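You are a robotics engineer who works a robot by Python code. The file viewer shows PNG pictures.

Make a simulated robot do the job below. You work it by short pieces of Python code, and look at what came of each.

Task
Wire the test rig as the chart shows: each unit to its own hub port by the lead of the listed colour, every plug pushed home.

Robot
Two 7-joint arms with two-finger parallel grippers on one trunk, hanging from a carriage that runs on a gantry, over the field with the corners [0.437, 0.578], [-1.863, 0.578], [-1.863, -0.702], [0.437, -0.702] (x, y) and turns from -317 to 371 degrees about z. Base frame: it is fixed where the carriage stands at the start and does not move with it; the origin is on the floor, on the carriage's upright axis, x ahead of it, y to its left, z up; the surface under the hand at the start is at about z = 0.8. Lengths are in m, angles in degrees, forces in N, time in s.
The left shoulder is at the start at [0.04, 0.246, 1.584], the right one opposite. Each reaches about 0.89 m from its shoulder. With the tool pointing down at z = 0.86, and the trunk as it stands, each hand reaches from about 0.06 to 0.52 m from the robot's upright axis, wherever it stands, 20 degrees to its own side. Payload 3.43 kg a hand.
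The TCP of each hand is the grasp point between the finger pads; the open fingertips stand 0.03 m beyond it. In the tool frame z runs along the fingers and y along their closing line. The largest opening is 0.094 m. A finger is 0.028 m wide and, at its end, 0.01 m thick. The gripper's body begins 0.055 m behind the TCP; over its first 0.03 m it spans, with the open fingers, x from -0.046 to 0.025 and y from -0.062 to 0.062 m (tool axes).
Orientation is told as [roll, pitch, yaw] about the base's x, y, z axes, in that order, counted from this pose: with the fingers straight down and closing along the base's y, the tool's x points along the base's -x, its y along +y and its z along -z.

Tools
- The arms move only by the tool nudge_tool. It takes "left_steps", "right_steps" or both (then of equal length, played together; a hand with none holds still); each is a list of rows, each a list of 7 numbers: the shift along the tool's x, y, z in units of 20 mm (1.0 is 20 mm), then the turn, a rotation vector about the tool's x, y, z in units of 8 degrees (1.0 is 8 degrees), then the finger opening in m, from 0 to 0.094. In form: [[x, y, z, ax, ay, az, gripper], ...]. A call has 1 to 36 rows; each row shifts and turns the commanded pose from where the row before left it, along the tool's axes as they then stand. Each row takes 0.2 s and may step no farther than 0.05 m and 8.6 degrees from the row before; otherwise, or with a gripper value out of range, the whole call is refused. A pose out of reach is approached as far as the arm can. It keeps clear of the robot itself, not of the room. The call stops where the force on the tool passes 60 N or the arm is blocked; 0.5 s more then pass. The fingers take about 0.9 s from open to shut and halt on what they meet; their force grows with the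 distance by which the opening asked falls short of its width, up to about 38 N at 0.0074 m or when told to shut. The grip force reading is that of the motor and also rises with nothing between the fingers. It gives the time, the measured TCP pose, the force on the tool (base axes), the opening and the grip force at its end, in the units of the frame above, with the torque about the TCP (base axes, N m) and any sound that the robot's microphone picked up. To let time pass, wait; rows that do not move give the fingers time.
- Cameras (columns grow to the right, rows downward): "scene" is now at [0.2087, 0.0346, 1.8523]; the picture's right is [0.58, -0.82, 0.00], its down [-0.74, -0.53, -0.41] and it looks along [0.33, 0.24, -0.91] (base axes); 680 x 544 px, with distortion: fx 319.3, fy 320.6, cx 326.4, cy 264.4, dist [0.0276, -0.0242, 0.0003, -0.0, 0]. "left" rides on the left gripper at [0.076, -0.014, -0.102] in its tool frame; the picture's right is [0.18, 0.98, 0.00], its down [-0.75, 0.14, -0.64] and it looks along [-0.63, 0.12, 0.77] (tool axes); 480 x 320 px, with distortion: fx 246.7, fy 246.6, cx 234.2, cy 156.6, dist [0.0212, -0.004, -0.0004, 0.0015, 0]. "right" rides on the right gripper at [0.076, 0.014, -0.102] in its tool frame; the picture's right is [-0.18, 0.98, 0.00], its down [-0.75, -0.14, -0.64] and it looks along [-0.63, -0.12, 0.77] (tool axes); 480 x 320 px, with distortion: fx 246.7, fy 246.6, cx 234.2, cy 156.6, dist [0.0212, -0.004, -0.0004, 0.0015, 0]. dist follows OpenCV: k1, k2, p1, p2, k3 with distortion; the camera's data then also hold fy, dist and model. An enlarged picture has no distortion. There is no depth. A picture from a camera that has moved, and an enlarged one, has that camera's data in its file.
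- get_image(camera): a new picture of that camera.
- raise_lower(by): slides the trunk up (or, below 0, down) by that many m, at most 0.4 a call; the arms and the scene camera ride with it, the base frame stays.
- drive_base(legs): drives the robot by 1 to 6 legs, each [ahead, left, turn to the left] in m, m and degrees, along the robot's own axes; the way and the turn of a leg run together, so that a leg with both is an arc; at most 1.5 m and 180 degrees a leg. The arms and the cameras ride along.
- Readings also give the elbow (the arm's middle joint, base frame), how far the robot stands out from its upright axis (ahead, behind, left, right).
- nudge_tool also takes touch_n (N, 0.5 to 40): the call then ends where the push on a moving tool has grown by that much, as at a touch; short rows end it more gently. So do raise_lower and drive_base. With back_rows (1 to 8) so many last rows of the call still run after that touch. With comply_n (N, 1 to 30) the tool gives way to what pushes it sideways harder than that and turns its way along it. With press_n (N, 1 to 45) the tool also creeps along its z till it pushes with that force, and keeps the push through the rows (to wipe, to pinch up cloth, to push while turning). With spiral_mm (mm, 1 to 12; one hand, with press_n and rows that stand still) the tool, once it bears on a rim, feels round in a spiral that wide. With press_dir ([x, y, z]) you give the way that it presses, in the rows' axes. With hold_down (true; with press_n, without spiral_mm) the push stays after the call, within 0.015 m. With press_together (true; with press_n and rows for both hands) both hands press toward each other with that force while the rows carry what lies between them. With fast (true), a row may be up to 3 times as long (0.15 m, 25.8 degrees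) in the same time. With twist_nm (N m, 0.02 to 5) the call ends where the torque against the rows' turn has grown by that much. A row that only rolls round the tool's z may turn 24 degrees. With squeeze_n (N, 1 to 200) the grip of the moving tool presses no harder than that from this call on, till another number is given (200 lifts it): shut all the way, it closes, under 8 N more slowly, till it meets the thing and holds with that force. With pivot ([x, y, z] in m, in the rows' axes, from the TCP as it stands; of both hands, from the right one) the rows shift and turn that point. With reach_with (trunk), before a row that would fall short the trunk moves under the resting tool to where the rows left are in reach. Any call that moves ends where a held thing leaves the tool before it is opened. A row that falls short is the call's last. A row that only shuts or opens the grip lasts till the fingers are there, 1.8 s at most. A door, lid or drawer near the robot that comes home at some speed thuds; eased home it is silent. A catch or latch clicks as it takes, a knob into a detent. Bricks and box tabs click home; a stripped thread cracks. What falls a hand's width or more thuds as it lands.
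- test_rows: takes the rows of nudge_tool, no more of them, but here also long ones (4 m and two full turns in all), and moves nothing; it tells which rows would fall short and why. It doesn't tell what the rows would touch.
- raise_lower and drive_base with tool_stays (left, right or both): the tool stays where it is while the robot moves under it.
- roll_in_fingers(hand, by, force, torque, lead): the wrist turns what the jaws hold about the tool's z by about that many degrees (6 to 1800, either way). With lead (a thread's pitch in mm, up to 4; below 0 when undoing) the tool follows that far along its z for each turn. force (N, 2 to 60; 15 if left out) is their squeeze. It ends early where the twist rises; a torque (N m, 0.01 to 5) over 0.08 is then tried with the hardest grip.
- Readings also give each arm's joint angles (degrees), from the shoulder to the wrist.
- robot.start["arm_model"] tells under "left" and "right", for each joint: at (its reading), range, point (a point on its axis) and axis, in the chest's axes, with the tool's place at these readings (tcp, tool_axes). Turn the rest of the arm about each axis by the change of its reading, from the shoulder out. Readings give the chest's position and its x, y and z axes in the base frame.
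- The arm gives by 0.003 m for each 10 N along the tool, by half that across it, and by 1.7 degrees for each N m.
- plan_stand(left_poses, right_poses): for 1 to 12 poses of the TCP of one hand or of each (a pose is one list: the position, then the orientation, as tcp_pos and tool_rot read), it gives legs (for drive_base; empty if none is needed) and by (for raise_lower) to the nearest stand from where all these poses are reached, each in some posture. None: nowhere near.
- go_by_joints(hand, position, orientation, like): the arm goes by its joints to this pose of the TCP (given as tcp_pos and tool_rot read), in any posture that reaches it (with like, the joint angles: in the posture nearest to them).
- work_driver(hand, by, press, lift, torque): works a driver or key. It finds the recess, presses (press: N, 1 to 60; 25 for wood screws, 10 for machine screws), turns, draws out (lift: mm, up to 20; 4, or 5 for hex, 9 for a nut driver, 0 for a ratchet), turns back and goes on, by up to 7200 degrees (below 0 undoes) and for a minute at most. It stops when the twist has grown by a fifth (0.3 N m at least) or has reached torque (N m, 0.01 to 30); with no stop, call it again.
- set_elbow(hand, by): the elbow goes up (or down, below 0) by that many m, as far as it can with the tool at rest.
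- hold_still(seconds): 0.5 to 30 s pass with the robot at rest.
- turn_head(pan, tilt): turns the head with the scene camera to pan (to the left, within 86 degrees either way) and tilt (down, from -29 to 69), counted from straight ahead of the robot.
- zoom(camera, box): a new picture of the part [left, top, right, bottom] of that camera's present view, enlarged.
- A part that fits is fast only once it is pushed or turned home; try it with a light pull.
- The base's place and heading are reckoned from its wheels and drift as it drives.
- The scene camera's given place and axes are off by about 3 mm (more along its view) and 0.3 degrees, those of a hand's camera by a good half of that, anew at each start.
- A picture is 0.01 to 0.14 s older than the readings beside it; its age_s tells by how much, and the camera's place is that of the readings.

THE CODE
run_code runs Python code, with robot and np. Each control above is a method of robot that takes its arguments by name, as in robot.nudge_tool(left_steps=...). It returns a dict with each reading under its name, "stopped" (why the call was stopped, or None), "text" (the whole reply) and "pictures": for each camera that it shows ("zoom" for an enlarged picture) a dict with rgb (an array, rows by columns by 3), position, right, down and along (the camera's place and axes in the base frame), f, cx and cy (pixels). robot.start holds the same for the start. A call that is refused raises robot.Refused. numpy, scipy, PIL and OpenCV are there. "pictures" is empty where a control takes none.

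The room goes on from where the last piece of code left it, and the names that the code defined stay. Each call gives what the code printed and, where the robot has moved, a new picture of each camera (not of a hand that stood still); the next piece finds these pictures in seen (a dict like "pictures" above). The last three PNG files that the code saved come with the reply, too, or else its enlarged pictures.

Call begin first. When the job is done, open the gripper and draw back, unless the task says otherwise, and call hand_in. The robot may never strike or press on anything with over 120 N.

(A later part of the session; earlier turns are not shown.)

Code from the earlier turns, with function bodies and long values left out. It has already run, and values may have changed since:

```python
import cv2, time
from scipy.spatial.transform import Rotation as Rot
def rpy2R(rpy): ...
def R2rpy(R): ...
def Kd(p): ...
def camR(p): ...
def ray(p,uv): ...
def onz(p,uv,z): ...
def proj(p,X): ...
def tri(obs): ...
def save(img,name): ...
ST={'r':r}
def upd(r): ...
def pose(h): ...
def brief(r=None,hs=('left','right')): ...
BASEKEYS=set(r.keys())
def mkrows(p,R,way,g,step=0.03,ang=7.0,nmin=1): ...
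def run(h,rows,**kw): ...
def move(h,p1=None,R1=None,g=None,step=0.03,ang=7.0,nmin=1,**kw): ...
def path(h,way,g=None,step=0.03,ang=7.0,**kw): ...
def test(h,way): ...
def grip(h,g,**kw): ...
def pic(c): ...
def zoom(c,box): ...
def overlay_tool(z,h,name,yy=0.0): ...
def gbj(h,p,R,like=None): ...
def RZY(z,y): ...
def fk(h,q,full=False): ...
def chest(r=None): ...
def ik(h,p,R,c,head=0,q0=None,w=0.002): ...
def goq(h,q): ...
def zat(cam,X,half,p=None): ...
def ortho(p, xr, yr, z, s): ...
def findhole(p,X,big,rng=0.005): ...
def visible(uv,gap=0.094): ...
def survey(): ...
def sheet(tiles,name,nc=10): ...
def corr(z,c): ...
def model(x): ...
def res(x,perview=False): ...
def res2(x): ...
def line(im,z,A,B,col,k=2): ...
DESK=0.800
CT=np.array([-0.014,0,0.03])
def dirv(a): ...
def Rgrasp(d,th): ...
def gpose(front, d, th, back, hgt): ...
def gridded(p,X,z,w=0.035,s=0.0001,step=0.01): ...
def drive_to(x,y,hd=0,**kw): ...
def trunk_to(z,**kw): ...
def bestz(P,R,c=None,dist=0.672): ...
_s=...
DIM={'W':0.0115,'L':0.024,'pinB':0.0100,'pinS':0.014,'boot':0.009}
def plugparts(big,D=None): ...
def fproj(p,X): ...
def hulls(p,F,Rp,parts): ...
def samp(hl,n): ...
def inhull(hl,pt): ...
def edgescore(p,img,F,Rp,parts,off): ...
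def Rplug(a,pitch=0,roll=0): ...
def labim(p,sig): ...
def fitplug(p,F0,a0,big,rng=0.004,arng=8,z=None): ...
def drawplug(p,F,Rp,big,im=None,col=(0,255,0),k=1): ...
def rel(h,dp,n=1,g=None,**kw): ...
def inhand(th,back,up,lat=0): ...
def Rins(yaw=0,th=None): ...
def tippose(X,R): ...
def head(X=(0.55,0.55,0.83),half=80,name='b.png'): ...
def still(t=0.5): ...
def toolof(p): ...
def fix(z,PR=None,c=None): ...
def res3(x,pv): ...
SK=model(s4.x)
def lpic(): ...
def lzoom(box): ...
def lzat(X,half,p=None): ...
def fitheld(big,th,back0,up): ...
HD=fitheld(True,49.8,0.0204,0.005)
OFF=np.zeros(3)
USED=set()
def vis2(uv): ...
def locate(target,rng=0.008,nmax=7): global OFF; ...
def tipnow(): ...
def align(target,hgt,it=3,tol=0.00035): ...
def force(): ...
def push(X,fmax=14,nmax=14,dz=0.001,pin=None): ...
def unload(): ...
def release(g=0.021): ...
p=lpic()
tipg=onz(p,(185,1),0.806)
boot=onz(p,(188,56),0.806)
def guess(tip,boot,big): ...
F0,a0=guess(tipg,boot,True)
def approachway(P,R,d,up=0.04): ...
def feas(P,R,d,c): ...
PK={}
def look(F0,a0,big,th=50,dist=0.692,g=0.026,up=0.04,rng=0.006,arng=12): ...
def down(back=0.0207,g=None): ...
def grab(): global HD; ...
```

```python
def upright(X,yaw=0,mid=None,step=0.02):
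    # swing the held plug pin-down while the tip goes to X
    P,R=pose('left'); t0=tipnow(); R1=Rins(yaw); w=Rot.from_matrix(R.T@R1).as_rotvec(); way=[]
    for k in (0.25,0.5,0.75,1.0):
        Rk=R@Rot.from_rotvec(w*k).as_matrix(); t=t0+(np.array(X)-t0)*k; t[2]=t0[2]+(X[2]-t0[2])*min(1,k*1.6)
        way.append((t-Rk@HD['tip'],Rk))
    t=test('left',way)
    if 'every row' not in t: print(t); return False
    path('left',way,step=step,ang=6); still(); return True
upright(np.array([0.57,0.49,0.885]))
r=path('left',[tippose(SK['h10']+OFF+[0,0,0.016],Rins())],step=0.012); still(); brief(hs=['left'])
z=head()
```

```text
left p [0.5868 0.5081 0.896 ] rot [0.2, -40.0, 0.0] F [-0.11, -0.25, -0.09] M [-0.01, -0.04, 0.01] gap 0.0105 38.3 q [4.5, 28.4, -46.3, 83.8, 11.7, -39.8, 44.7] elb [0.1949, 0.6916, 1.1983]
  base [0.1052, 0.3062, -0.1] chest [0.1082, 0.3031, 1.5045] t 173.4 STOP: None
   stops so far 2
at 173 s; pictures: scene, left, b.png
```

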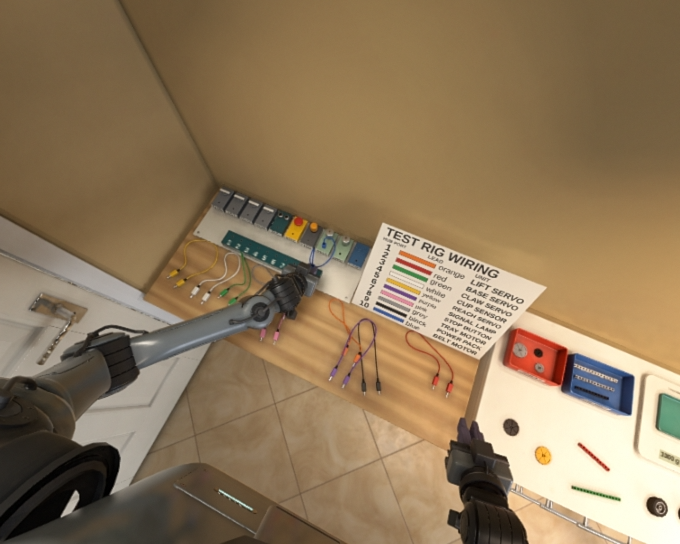

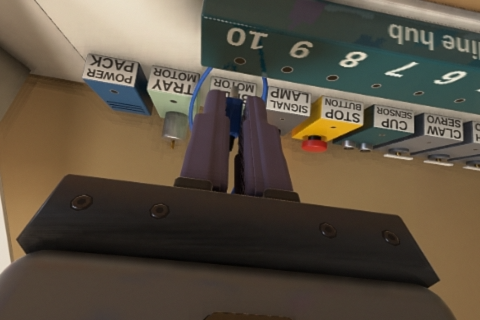

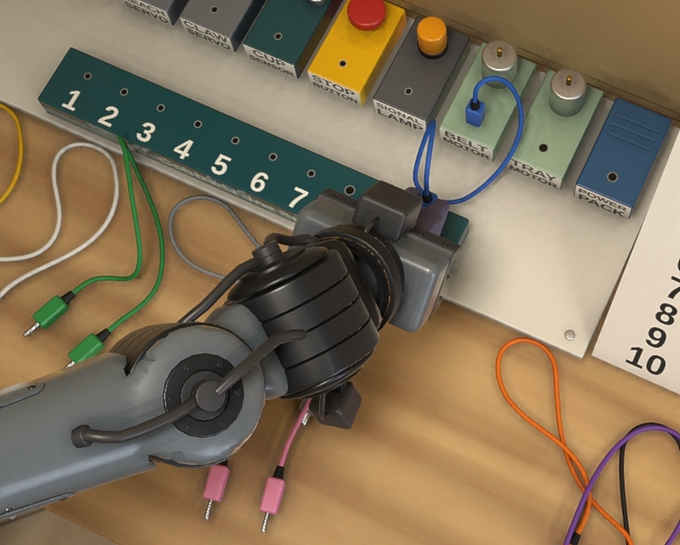

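```python
def extras(r): return [(k,r[k]) for k in r if k not in BASEKEYS and 'joints allow' not in k and k!='stops so far' and not k.startswith('stopped in')]
def align(target,hgt,it=3,tol=0.0006):
    for i in range(it+1):
        X,T=locate(target,rng=0.004 if i else 0.006)
        e=X+[0,0,hgt]-tipnow(); print('  err mm',e*1000)
        if (np.linalg.norm(e[:2])<tol and abs(e[2])<0.0012) or i==it: break
        rel('left',e,n=max(1,int(np.linalg.norm(e)/0.005)+1)); still()
    return X,e
def push(X,fmax=17,nmax=22):
    pin=DIM['pinB'] if HD['big'] else DIM['pinS']; heard=[]; log=[]
    for i in range(nmax):
        f=force(); lat=np.clip(f[:2]*0.00012,-0.0005,0.0005)*(np.abs(f[:2])>0.8)
        dep=(X-tipnow())[2]; dz=0.0015 if dep>0.003 else 0.001
        r=rel('left',[lat[0],lat[1],-dz]); ex=extras(r); r=still(); ex+=extras(r); heard+=ex
        f=force(); dep=(X-tipnow())[2]; log.append('%.1f:(%.0f,%.0f,%.0f)%s'%(dep*1e3,*f,'*' if ex else ''))
        if f[2]>fmax or np.linalg.norm(f[:2])>10 or (dep<0.0025 and f[2]>5) or dep>pin+0.003: break
    print(' '.join(log)); print('heard',heard,'depth %.1f of %.1f'%(dep*1e3,pin*1e3),'gap',r['left_finger_gap'])
    return dep>pin-0.0015 and f[2]>fmax
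def insert(target):
    X,e=align(target,0.004); ims=[lzoom([194,50,274,103])['rgb']]
    if np.linalg.norm(e[:2])>0.0012: print('not lined up'); save(ims[0],'a.png'); return False
    r=rel('left',[e[0]*0.7,e[1]*0.7,-0.008+e[2]],n=6,touch_n=4); r=still(); print('tip-X',(tipnow()-X)*1000,force())
    ims.append(lzoom([194,50,274,103])['rgb']); PK['X']=X
    ok=False
    if (X-tipnow())[2]>0.0018: ok=push(X)
    ims.append(lzoom([194,50,274,103])['rgb']); save(np.hstack(ims),'a.png'); print('OK' if ok else 'NOT HOME'); return ok
ok=insert('h10')
```

```text
located by [('h10', 0.05), ('h9', 0.12), ('h8', 0.05), ('h7', 0.05), ('TRAY', 0.05), ('h6', 0.11), ('POWER', 0.1)] OFF [-0.0613  0.2382  0.7102]
  err mm [ -0.9409   0.9712 -13.5572]
located by [('h10', 0.14), ('h9', 0.08), ('h8', 0.06), ('h7', 0.07), ('TRAY', 0.02), ('h6', 0.14), ('POWER', 0.15)] OFF [-0.8323  0.7611 -0.4469]
  err mm [-0.6968  0.0055  0.1024]
located by [('h10', 0.23), ('h9', 0.07), ('h8', 0.03), ('h7', 0.06), ('TRAY', 0.03), ('h6', 0.07), ('POWER', 0.2)] OFF [ 0.553   0.6466 -0.9106]
  err mm [ 0.5987 -0.5937  0.1464]
located by [('h10', 0.15), ('h9', 0.1), ('h8', 0.02), ('h7', 0.03), ('TRAY', 0.02), ('h6', 0.17), ('POWER', 0.23)] OFF [-0.6443 -0.0718 -0.5839]
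  err mm [0.1885 0.3621 0.1582]
STOPPED stopped in row 5 (left hand): the force on the tool changed by as much as was asked; the commanded pose now lies on the row's line, as far along as the tool got
tip-X [0.4586 0.0813 0.5556] [-0.81  1.55 -0.57]
NOT HOME
at 179 s; pictures: scene, left, a.png
```

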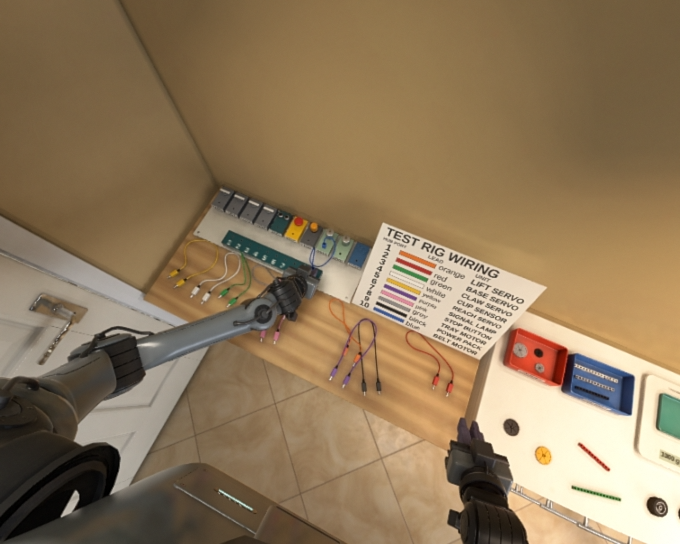

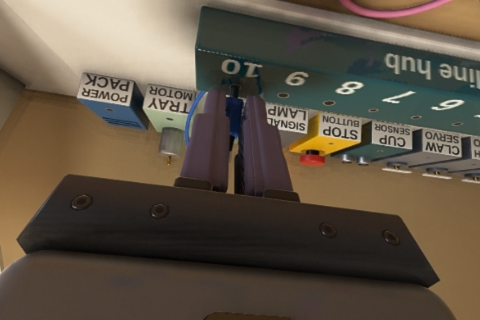

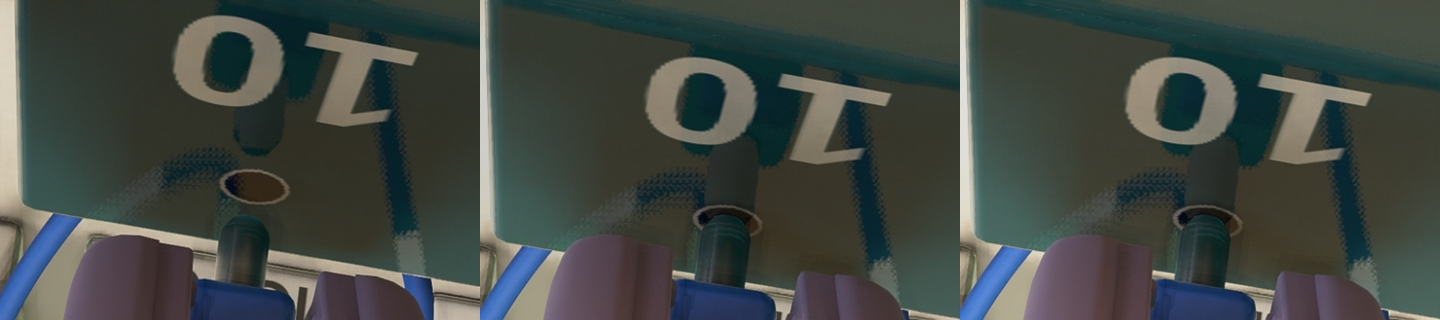

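```python
ok=push(PK['X']); print(ok)
save(lzoom([194,50,274,103])['rgb'],'a.png')
```

```text
-0.0:(-0,1,1) 0.5:(-1,0,2) 3.1:(-3,1,3) 3.4:(-1,0,5) 3.7:(-2,1,6) 4.6:(-2,1,8) 5.0:(-3,1,9) 6.6:(-3,0,8) 7.8:(-2,0,8)* 9.6:(-2,1,9) 9.7:(-3,-0,14) 9.7:(-2,0,16) 9.7:(-3,1,18)
heard [('heard', 'snap')] depth 9.7 of 9.5 gap 0.0105
True
at 191 s; pictures: scene, left, a.png
```

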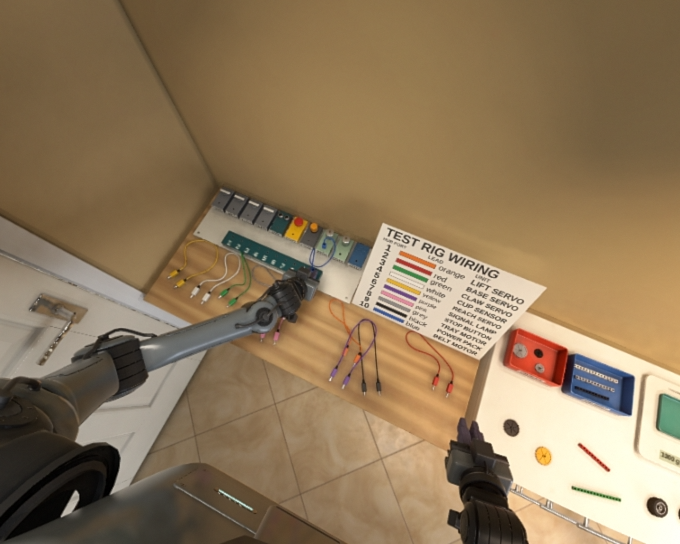

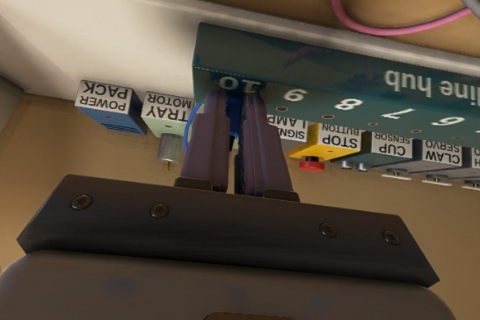

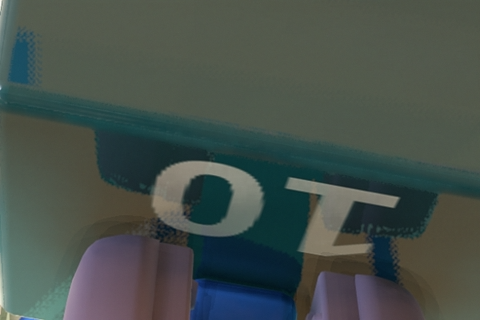

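```python
USED.add('h10'); release(); save(lzat(SK['h10']+[0,0,0.01],60)['rgb'],'a.png')
r=move('left',[0.45,0.58,0.98],rpy2R([0,-20,0]))
r=move('left',[0.30,0.62,1.02],rpy2R([0,-10,0])); still(); brief(hs=['left'])
def top(xr=(0.32,0.79),yr=(0.0,0.98),z=0.806,s=0.0007,name='b.png',n=3):
    # a plan view from enlarged head pictures
    p=pic('scene'); ys=np.linspace(yr[1],yr[0],n+1); out=[]
    for i in range(n):
        cs=proj(p,np.array([[x,y,z] for x in xr for y in ys[i:i+2]])); lo=cs.min(0)-4; hi=cs.max(0)+4
        zz=zoom('scene',[max(lo[0],0),max(lo[1],0),min(hi[0],680),min(hi[1],544)])
        out.append(ortho(zz,xr,(ys[i+1],ys[i]),z,s))
    im=np.ascontiguousarray(np.hstack(out)); sy=(yr[1]-yr[0])/im.shape[1]
    for x in np.arange(np.ceil(xr[0]/0.05)*0.05,xr[1],0.05):
        v=int((xr[1]-x)/s); cv2.putText(im,'%.2f'%x,(2,v+4),0,0.4,(255,255,255))
        for y in np.arange(np.ceil(yr[0]/0.05)*0.05,yr[1],0.05): cv2.drawMarker(im,(int((yr[1]-y)/sy),v),(0,255,255),cv2.MARKER_CROSS,5,1)
    for y in np.arange(np.ceil(yr[0]/0.05)*0.05,yr[1],0.05): cv2.putText(im,'%.2f'%y,(int((yr[1]-y)/sy)-14,12),0,0.4,(255,255,255))
    save(im,name); return im
robot.turn_head(pan=0,tilt=69); im=top(n=4)
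```

```text
unloaded [2.03 0.15 2.75]
left p [0.3024 0.6199 1.021 ] rot [0.1, -9.7, 0.0] F [-0.01, -0.11, -0.22] M [-0.03, -0.01, -0.01] gap 0.0207 0.1 q [-43.6, 49.4, 2.3, 133.3, -57.9, -55.4, 94.8] elb [0.0215, 0.8091, 1.325]
  base [0.1052, 0.3062, -0.1] chest [0.1082, 0.3032, 1.505] t 200.4 STOP: None
   stops so far 2
at 202 s; pictures: scene, left, a.png, b.png
```

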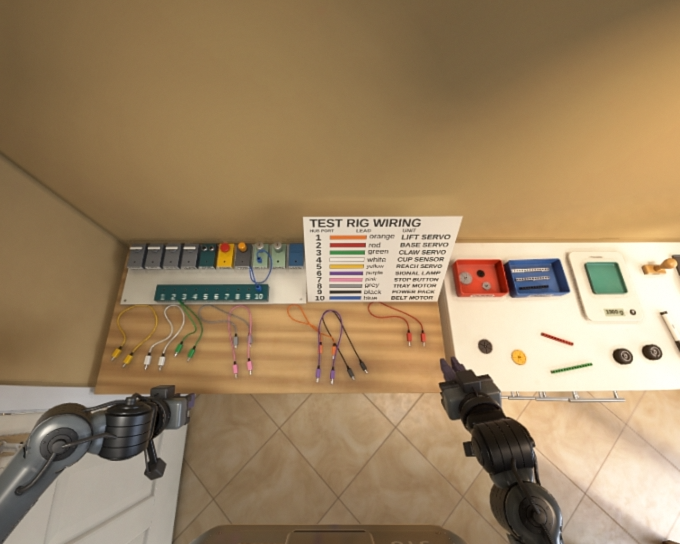

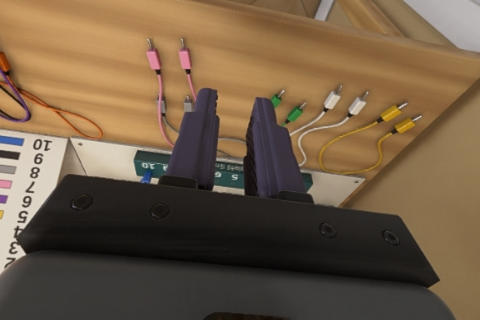

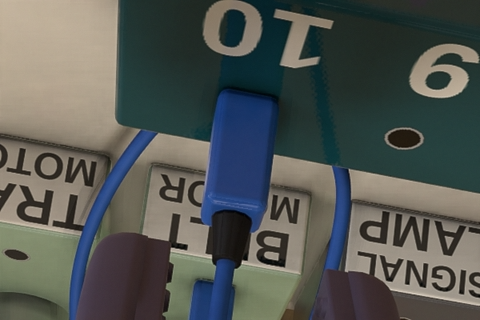

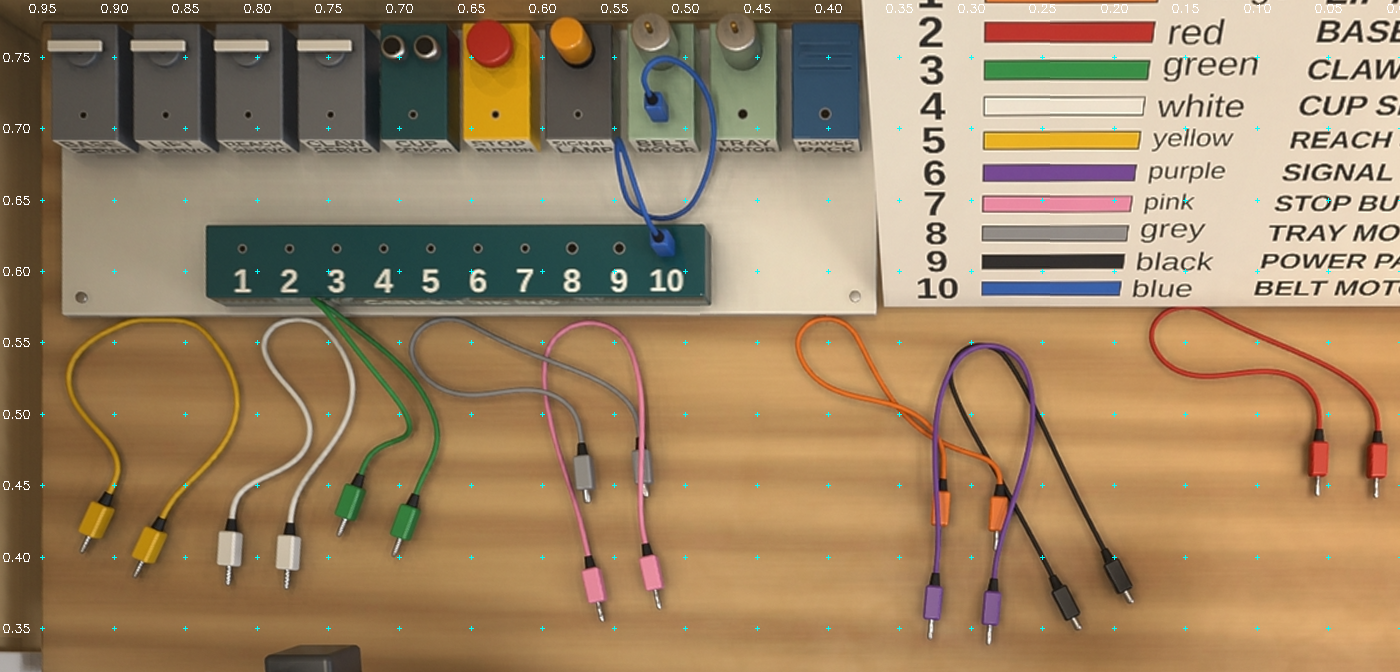

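```python
def home(P=None,rp=(0,0,0)):
    c=chest()[0]; P=[0.43,c[1]+0.23,0.98] if P is None else P
    q=ik('left',P,rpy2R(rp),c,q0=[0,5,0,80,0,-70,0],w=0.004)[0]
    r=gbj('left',P,rpy2R(rp),like=q); return r
r=trunk_to(1.55); r=home(); brief(hs=['left'])
r=move('left',[0.55,0.58,0.93],rpy2R([0,0,0]),g=0.094); still()
z=lzat([0.50,0.58,0.803],110); save(cv2.resize(z['rgb'],None,fx=2,fy=2,interpolation=cv2.INTER_CUBIC),'a.png')
r=move('left',[0.52,0.30,0.94],rpy2R([0,5,0])); still(); brief(hs=['left'])
z=lzat([0.48,0.30,0.803],110); save(cv2.resize(z['rgb'],None,fx=2,fy=2,interpolation=cv2.INTER_CUBIC),'b.png')
```

```text
left p [0.4311 0.5342 0.9786] rot [0.1, -0.2, 0.2] F [0.5, 0.3, 0.4] M [0.01, 0.03, 0.04] gap 0.0207 0.0 q [-18.1, 0.8, 0.7, 105.5, -18.0, -87.0, 17.8] elb [0.0761, 0.5539, 1.2156]
  base [0.1052, 0.3063, -0.1] chest [0.1088, 0.3036, 1.5496] t 205.2 STOP: None
   stops so far 2
left p [0.5202 0.2999 0.9404] rot [0.0, 4.7, -0.1] F [-0.44, 0.31, 0.0] M [0.02, 0.02, 0.01] gap 0.094 0.2 q [10.8, -8.9, -29.4, 65.2, -0.5, -83.2, 31.2] elb [0.2374, 0.4825, 1.2292]
  base [0.1052, 0.3062, -0.1] chest [0.1088, 0.3036, 1.5496] t 210.1 STOP: None
   stops so far 2
at 210 s; pictures: scene, right, left, a.png, b.png
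```

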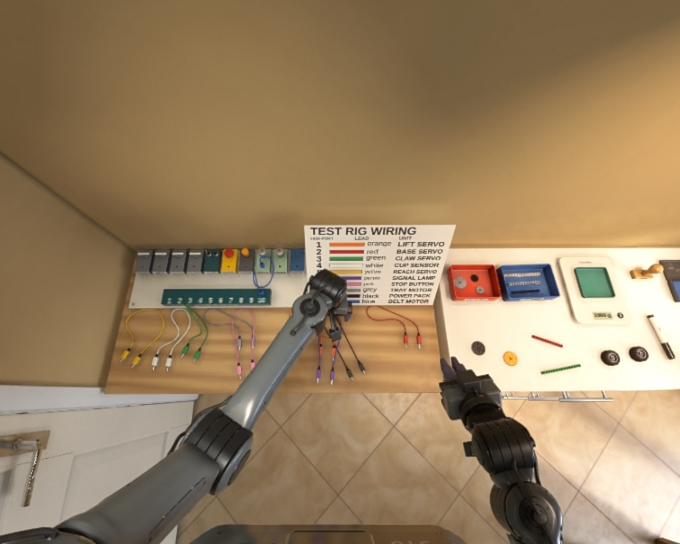

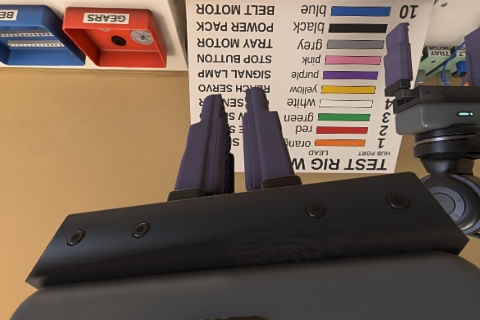

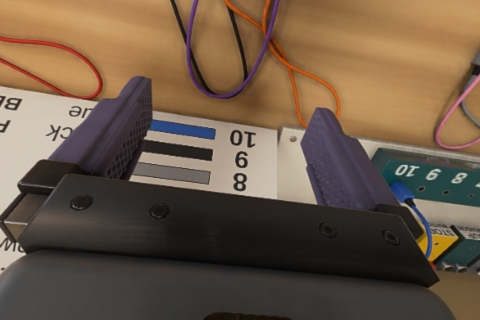

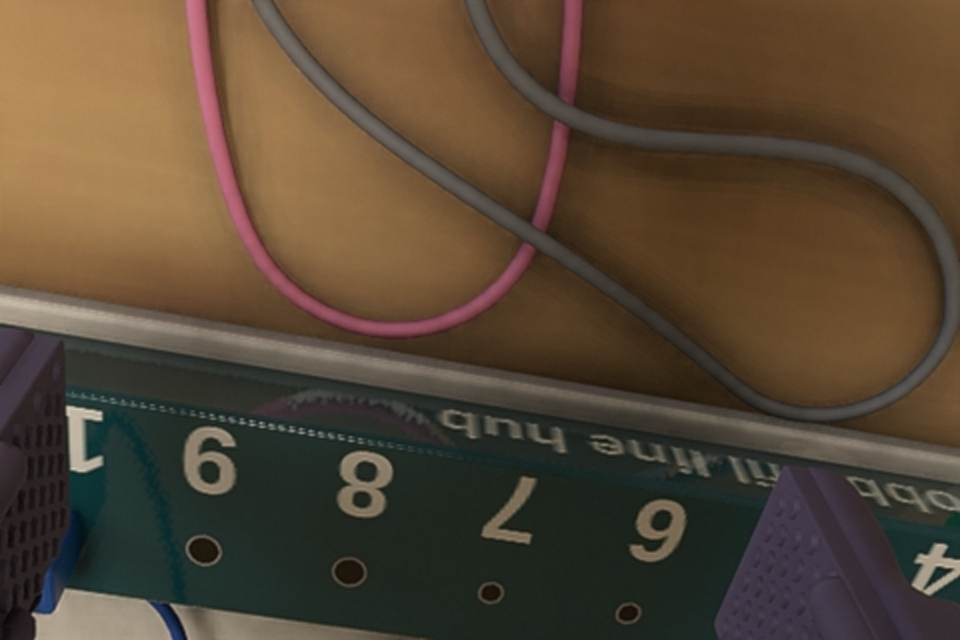

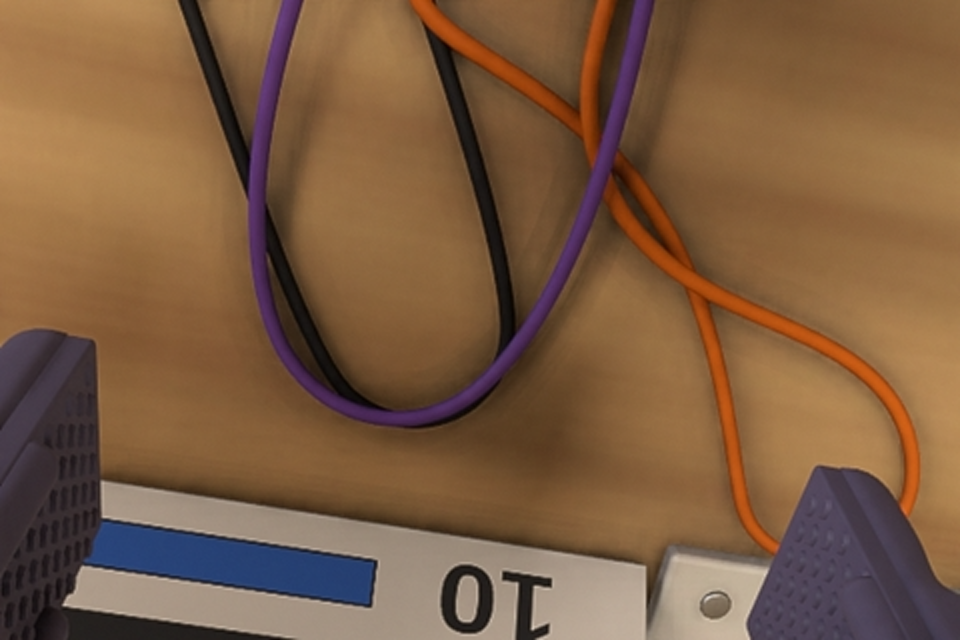

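```python
def plugparts(big,D=None):
    D=D or DIM; r=0.0015; W=D['W'];L=D['L'];H=D.get('H',W)
    body=np.array([[x,y,z] for x in (-r,-L+r) for y in (-W/2+r,W/2-r) for z in (-H/2+r,H/2-r)])
    body=(body[:,None]+_s[None]*r).reshape(-1,3)
    cir=np.array([[0,np.cos(a),np.sin(a)] for a in np.linspace(0,2*np.pi,12,endpoint=False)])
    pr,pl=(0.00275,D['pinB']) if big else (0.00175,D['pinS'])
    pin=np.vstack([cir*pr,cir*pr+[pl-pr*0.9,0,0],cir*pr*0.5+[pl,0,0]])
    boot=np.vstack([cir*0.0036+[-L,0,0],cir*0.0026+[-L-D['boot'],0,0]])
    return body,pin,boot
r=move('left',[0.44,0.36,0.95],rpy2R([0,0,0]),g=0.026)
F0,a0=guess((0.343,0.328),(0.390,0.325),False); DIM['W']=0.011
look(F0,a0,False)
z=lzat(PK['F']-dirv(PK['a'])*0.01,40); save(drawplug(z,PK['F'],Rplug(PK['a']),False,k=2),'a.png')
```

```text
left p [0.3895 0.3239 0.8697] rot [0.1, 50.1, -3.6] F [-0.11, 0.26, -0.33] M [0.0, 0.04, 0.02] gap 0.0261 0.1 q [32.2, -16.1, -3.8, 8.3, -33.3, -91.8, 47.5] elb [0.3523, 0.4538, 1.2582]
  base [0.1052, 0.3062, -0.1] chest [0.1077, 0.3036, 1.5145] t 216.6 STOP: None
   stops so far 2
fit [0.357  0.3308 0.8055] 174.6 2.33
at 217 s; pictures: scene, right, left, a.png
```

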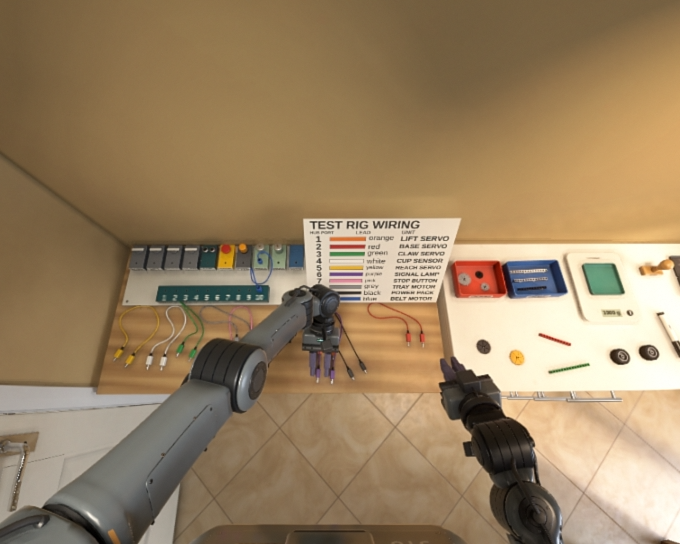

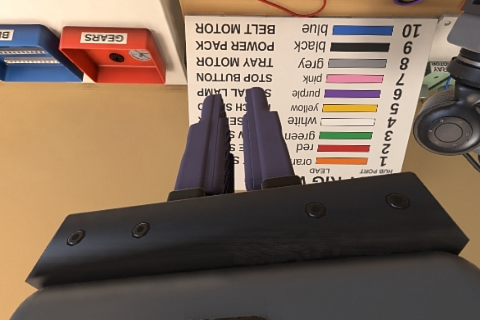

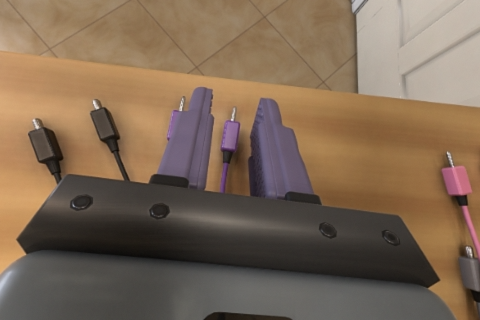

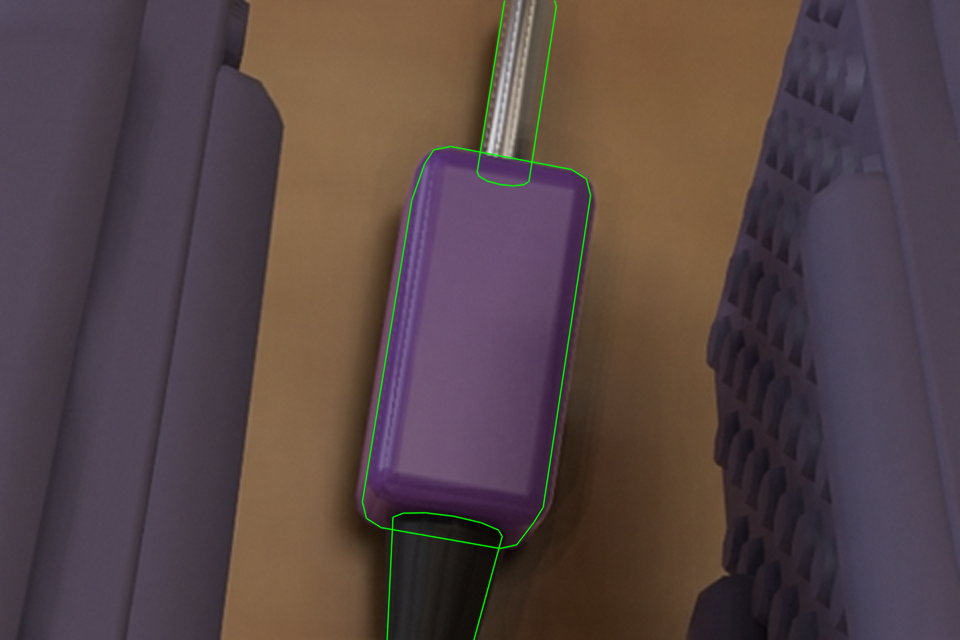

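```python
DIM['W']=0.0119
if down(): grab()
brief(hs=['left'])
```

```text
corner [0.3769 0.3269 0.7996] F [ 0.14 -0.05 -0.01] touch
fit [0.3564 0.3284 0.8055] 174.9 2.27 back 20.5 side -0.4
gap 0.0108 38.3 [-0.1  -0.11  0.3 ]
gap 0.0108 [-0.09 -0.41  0.29] th 50.00000000000001
held: back 20.9 lat -0.3 score 0.85
left p [0.3909 0.3271 0.8705] rot [0.0, 50.0, -5.1] F [-0.09, -0.41, 0.29] M [0.06, 0.03, -0.01] gap 0.0108 37.5 q [31.4, -16.0, -4.1, 10.2, -33.7, -93.5, 46.9] elb [0.3451, 0.4551, 1.2525]
  base [0.1052, 0.3062, -0.1] chest [0.1093, 0.3037, 1.5131] t 224.2 STOP: None
   stops so far 2
at 224 s; pictures: scene, left, b.png, c.png
```

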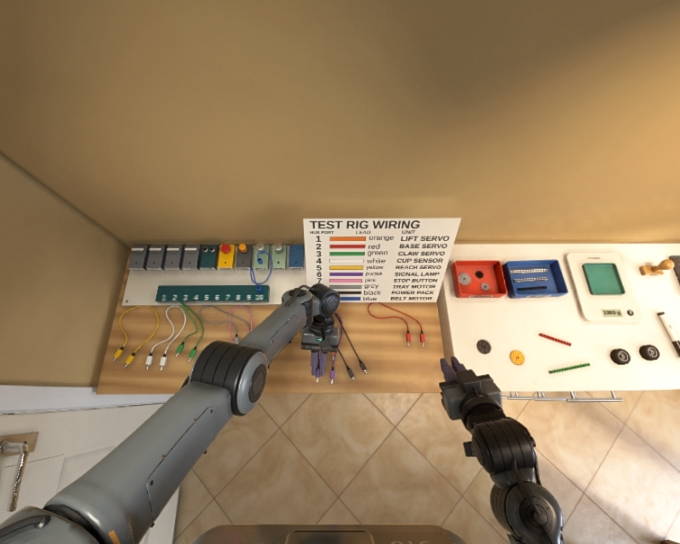

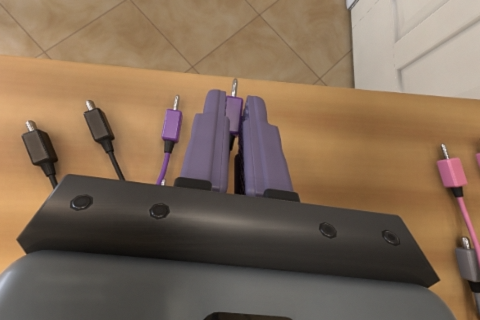

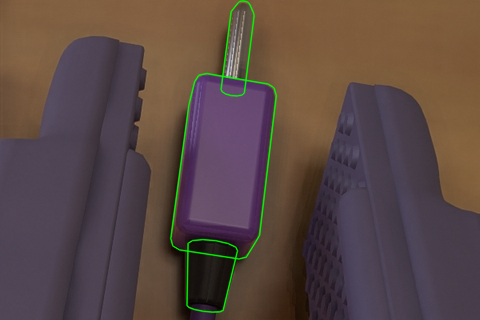

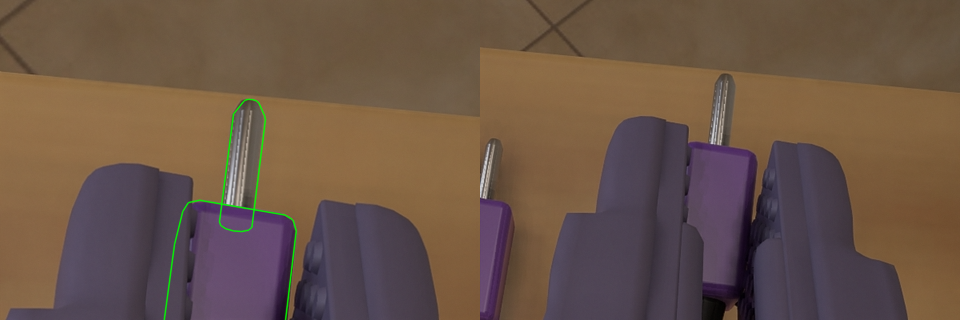

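```python
upright(np.array([0.44,0.32,0.95]))
r=trunk_to(1.62); still()
z=head((0.45,0.33,0.85),70,'a.png')
w=[tippose([0.43,0.31,1.16],Rins())]; print(test('left',w))
r=path('left',w,step=0.012); still(1.0); brief(hs=['left'])
z=head((0.45,0.33,0.9),70,'b.png')
```

```text
left hand would fall short: row 1, 2, 3, 4, 5, 6, 7, 8 (row 1: the arm would meet the robot's body; short by 0.007 m and 3.0 degrees; another posture of the arm reaches the last pose; with reach_with the robot looks for a place from which the rows are in reach)
left hand would fall short: row 1, 2, 3, 4, 5 (row 1: the arm would meet the robot's body; short by 0.021 m and 8.0 degrees; another posture of the arm reaches the last pose; with reach_with the robot looks for a place from which the rows are in reach)
left p [0.3936 0.3247 1.0058] rot [0.6, 38.8, -4.4] F [-0.01, 0.33, 0.15] M [0.01, 0.01, -0.03] gap 0.0108 38.3 q [26.1, -14.3, -3.5, 24.6, -80.8, -96.2, 92.0] elb [0.3222, 0.4628, 1.3407]
  base [0.1052, 0.3062, -0.1] chest [0.1087, 0.304, 1.6223] t 228.6 STOP: None
   stops so far 2
at 229 s; pictures: scene, right, left, a.png, b.png
```

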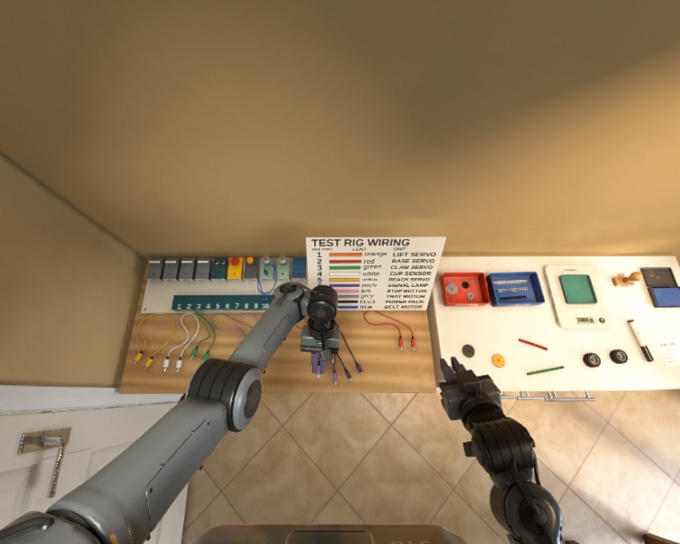

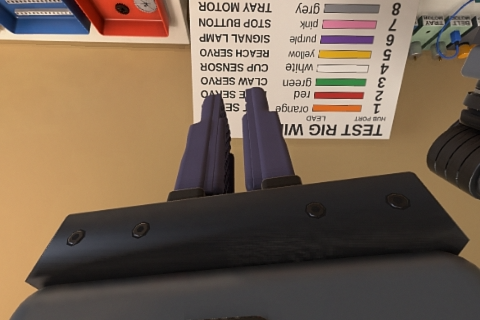

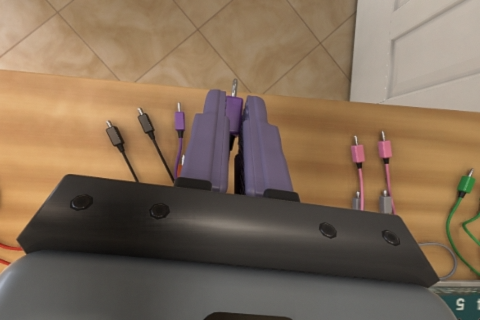

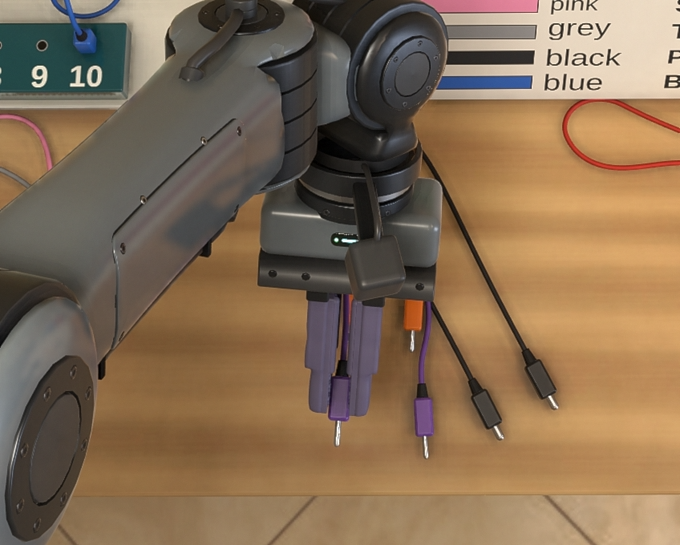

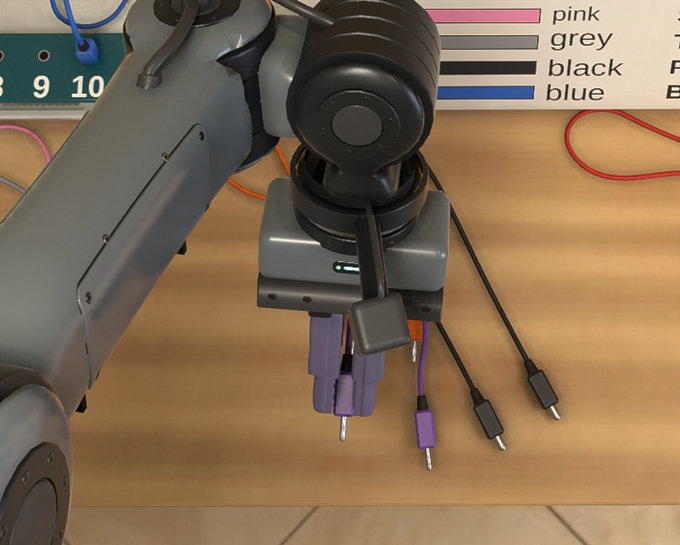

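```python
def jpath(q1,n=6):
    q0=np.array(ST['r']['left_joint angles']); c,Rc=chest()
    for k in np.linspace(0,1,n):
        p,R,pts=fk('left',q0+(np.array(q1)-q0)*k,True); print(np.round(c+Rc@p,3),np.round(R2rpy(Rc@R)),'elb',np.round(c+Rc@pts[3],2))
Pt,Rt=np.array([0.44,0.33,1.01]),rpy2R([0,0,0])
q=ik('left',Pt,Rt,chest()[0],q0=[0,-5,-20,70,0,-70,20],w=0.004)[0]; print(q); jpath(q)
```

```text
[ -3.   1. -38.  85.   9. -82.  29.]
[0.394 0.325 1.006] [ 1. 39. -4.] elb [0.32 0.46 1.34]
[0.418 0.343 0.98 ] [ 6. 32.  1.] elb [0.29 0.48 1.32]
[0.438 0.354 0.967] [ 7. 25.  4.] elb [0.26 0.49 1.31]
[0.451 0.354 0.968] [ 6. 16.  3.] elb [0.23 0.51 1.29]
[0.453 0.344 0.983] [4. 8. 2.] elb [0.19 0.52 1.29]
[0.44  0.328 1.011] [ 0. -0. -0.] elb [0.16 0.54 1.28]
at 229 s; pictures: none, as the robot has not moved
```

```python
class Halt(Exception): pass
def spath(way,**kw):
    t=test('left',way)
    if 'every row' not in t: raise Halt(t)
    r=path('left',way,**kw)
    if r['stopped']: raise Halt(r['stopped'])
    return r
r=gbj('left',Pt,Rt,like=q); still(); brief(hs=['left'])
spath([tippose([0.45,0.32,1.03],Rins()),tippose([0.43,0.31,1.16],Rins())],step=0.012,ang=5); still(1.0); brief(hs=['left'])
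z=head((0.45,0.33,0.9),70,'b.png')
```

```text
left p [0.4399 0.3304 1.0091] rot [0.0, 0.2, 0.1] F [0.09, -0.05, -0.14] M [-0.03, 0.01, 0.01] gap 0.0108 38.0 q [-3.1, 1.4, -37.2, 85.2, 5.7, -81.9, 31.8] elb [0.1558, 0.5382, 1.2809]
  base [0.1052, 0.3062, -0.1] chest [0.1087, 0.304, 1.6222] t 231.7 STOP: None
   stops so far 2
left p [0.4045 0.3113 1.2106] rot [-0.3, -40.3, -0.1] F [0.24, 0.42, -0.12] M [0.02, 0.0, 0.0] gap 0.0108 38.2 q [-19.0, -3.0, -61.4, 119.9, 83.6, -39.6, -38.4] elb [0.0574, 0.5057, 1.2993]
  base [0.1052, 0.3062, -0.1] chest [0.1087, 0.304, 1.6219] t 237.2 STOP: None
   stops so far 2
at 237 s; pictures: scene, left, b.png
```

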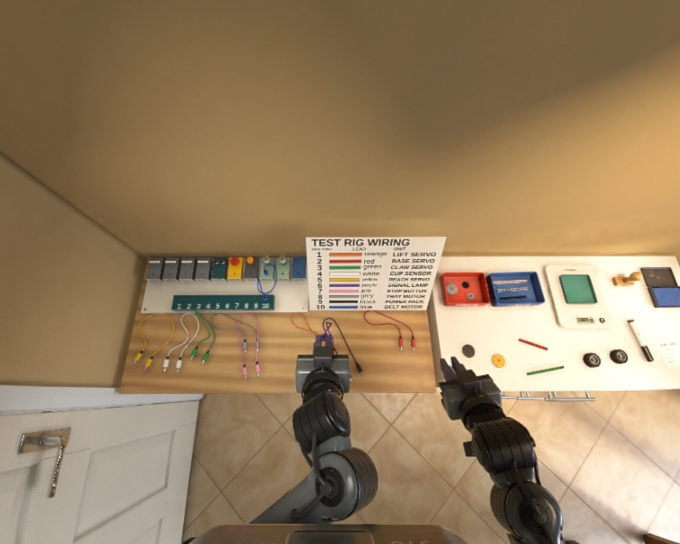

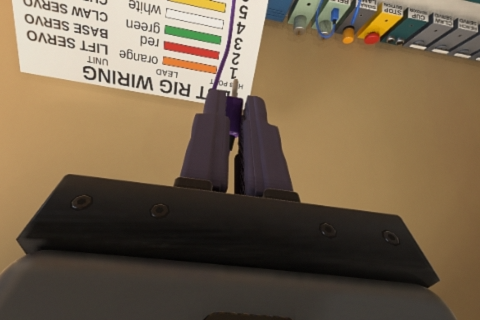

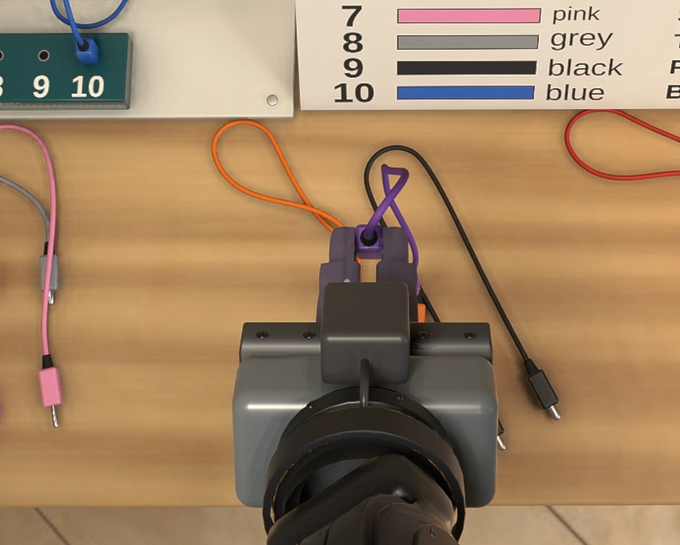

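```python
spath([tippose([0.42,0.45,1.16],Rins())],step=0.01,ang=5); still(1.5); brief(hs=['left'])
z=head((0.44,0.43,0.95),70,'b.png'); HZ=z
```

```text
left p [0.3953 0.4491 1.2074] rot [0.5, -40.3, 0.0] F [0.05, 0.11, -0.13] M [0.01, 0.03, 0.02] gap 0.0108 37.8 q [-33.2, 12.9, -42.6, 136.1, 62.9, -46.9, -28.6] elb [-0.0139, 0.6034, 1.3303]
  base [0.1052, 0.3062, -0.1] chest [0.1087, 0.304, 1.6224] t 242.2 STOP: None
   stops so far 2
at 242 s; pictures: scene, left, b.png
```

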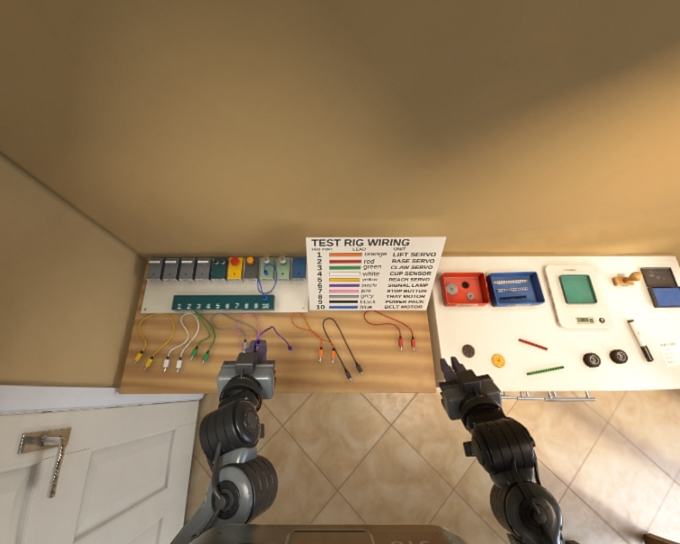

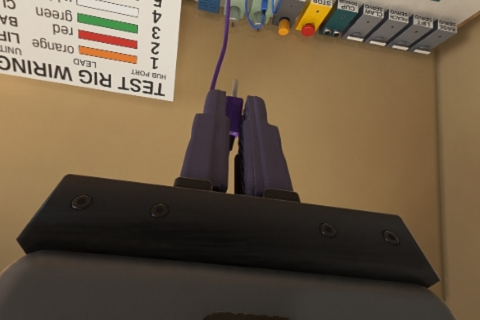

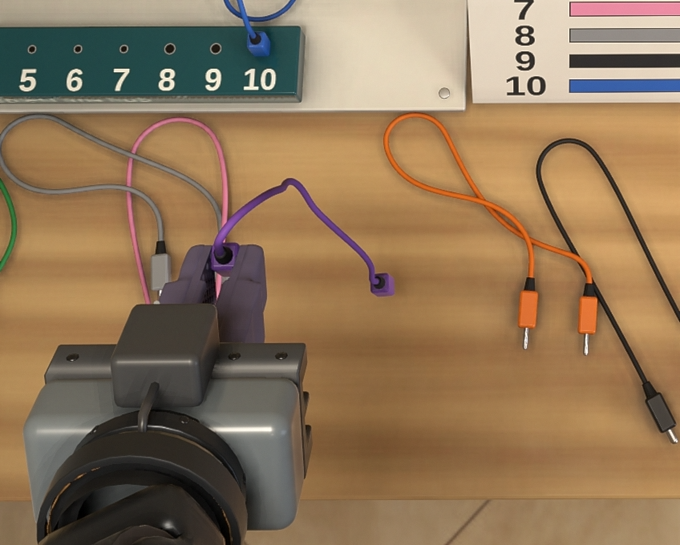

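```python
print(onz(HZ,(383,285),0.90),onz(HZ,(383,285),0.93))
spath([tippose([0.40,0.48,1.125],Rins()),tippose([0.385,0.48,1.10],Rins())],step=0.008,ang=5); still(1.5); brief(hs=['left'])
z=head((0.44,0.46,0.9),60,'a.png'); HZ=z
spath([tippose([0.43,0.495,1.07],Rins()),tippose([0.50,0.52,1.03],Rins())],step=0.008,ang=5); still(1.0)
z=head((0.46,0.46,0.85),60,'b.png'); HZ2=z
```

```text
[0.439  0.4095 0.9   ] [0.4356 0.4063 0.93  ]
left p [0.3578 0.4794 1.1496] rot [-0.2, -39.7, -0.2] F [-0.02, 0.08, -0.17] M [-0.02, -0.01, 0.03] gap 0.0108 38.1 q [-39.3, 26.7, -39.4, 130.5, 47.5, -41.1, -1.8] elb [-0.0298, 0.6838, 1.3651]
  base [0.1052, 0.3062, -0.1] chest [0.1087, 0.304, 1.6224] t 248.0 STOP: None
   stops so far 2
at 253 s; pictures: scene, left, a.png, b.png
```

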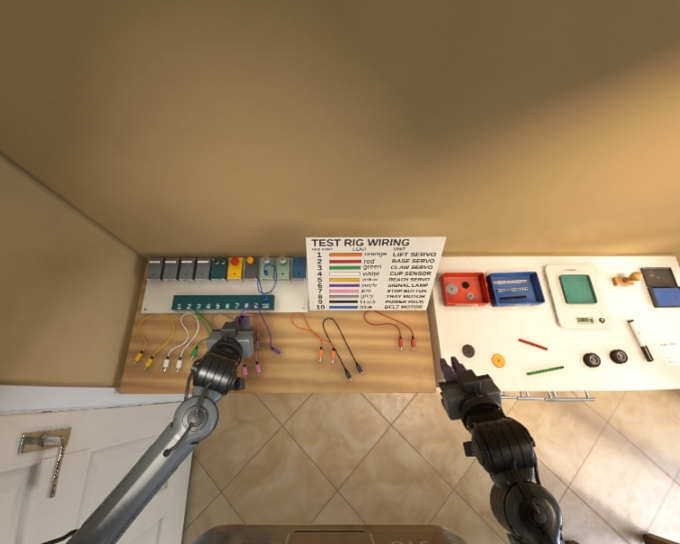

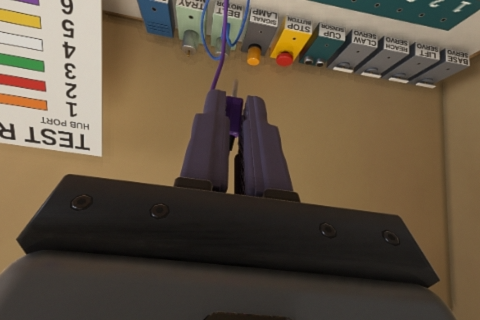

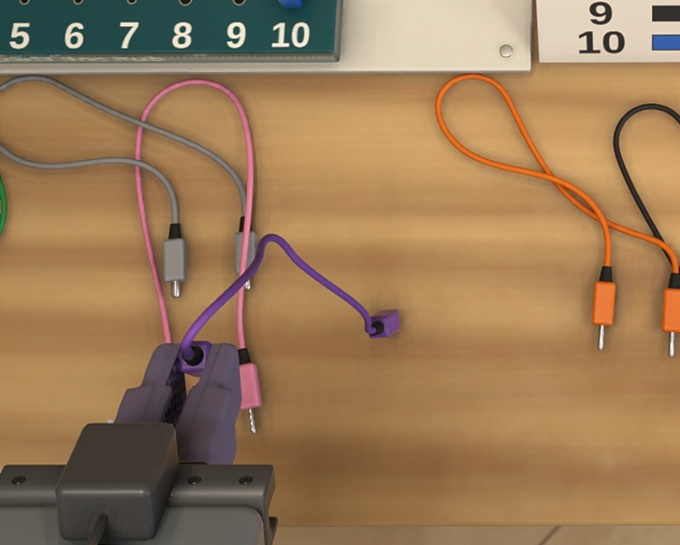

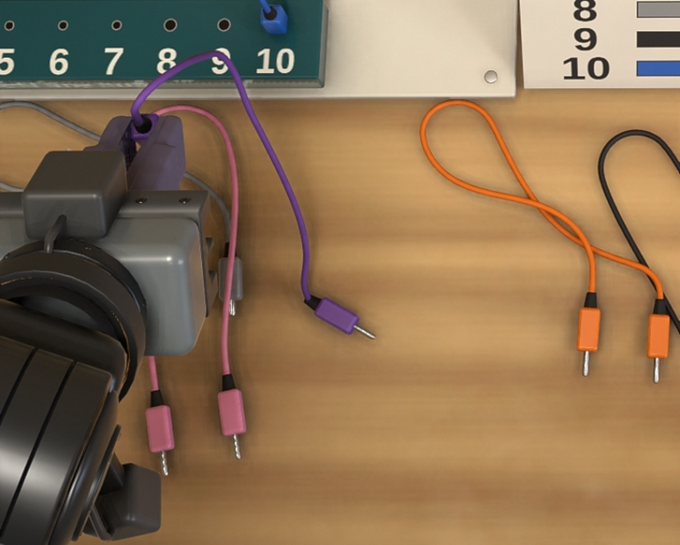

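```python
def rehold():
    global HD
    old=HD; HD=fitheld(HD['big'],HD['th'],HD['back'],HD['up'])
    return HD['im']
spath([tippose([0.57,0.54,1.02],Rins())],step=0.012)
r=trunk_to(1.55); still()
spath([tippose([0.67,0.565,0.92],Rins()),tippose(SK['SIGNAL']+OFF+[0,0,0.018],Rins())],step=0.01); still(); brief(hs=['left'])
save(rehold(),'a.png'); z=head((0.56,0.52,0.83),70,'b.png')
```

```text
left p [0.6773 0.569  0.901 ] rot [-0.1, -40.2, -0.1] F [0.26, -0.03, 0.24] M [0.02, -0.02, 0.01] gap 0.0108 38.3 q [12.6, 14.6, -23.6, 55.5, -1.3, -24.6, 28.0] elb [0.2483, 0.6233, 1.2363]
  base [0.1052, 0.3062, -0.1] chest [0.1092, 0.3045, 1.5523] t 261.9 STOP: None
   stops so far 2
held: back 20.8 lat -0.1 score 0.96
at 262 s; pictures: scene, right, left, a.png, b.png
```

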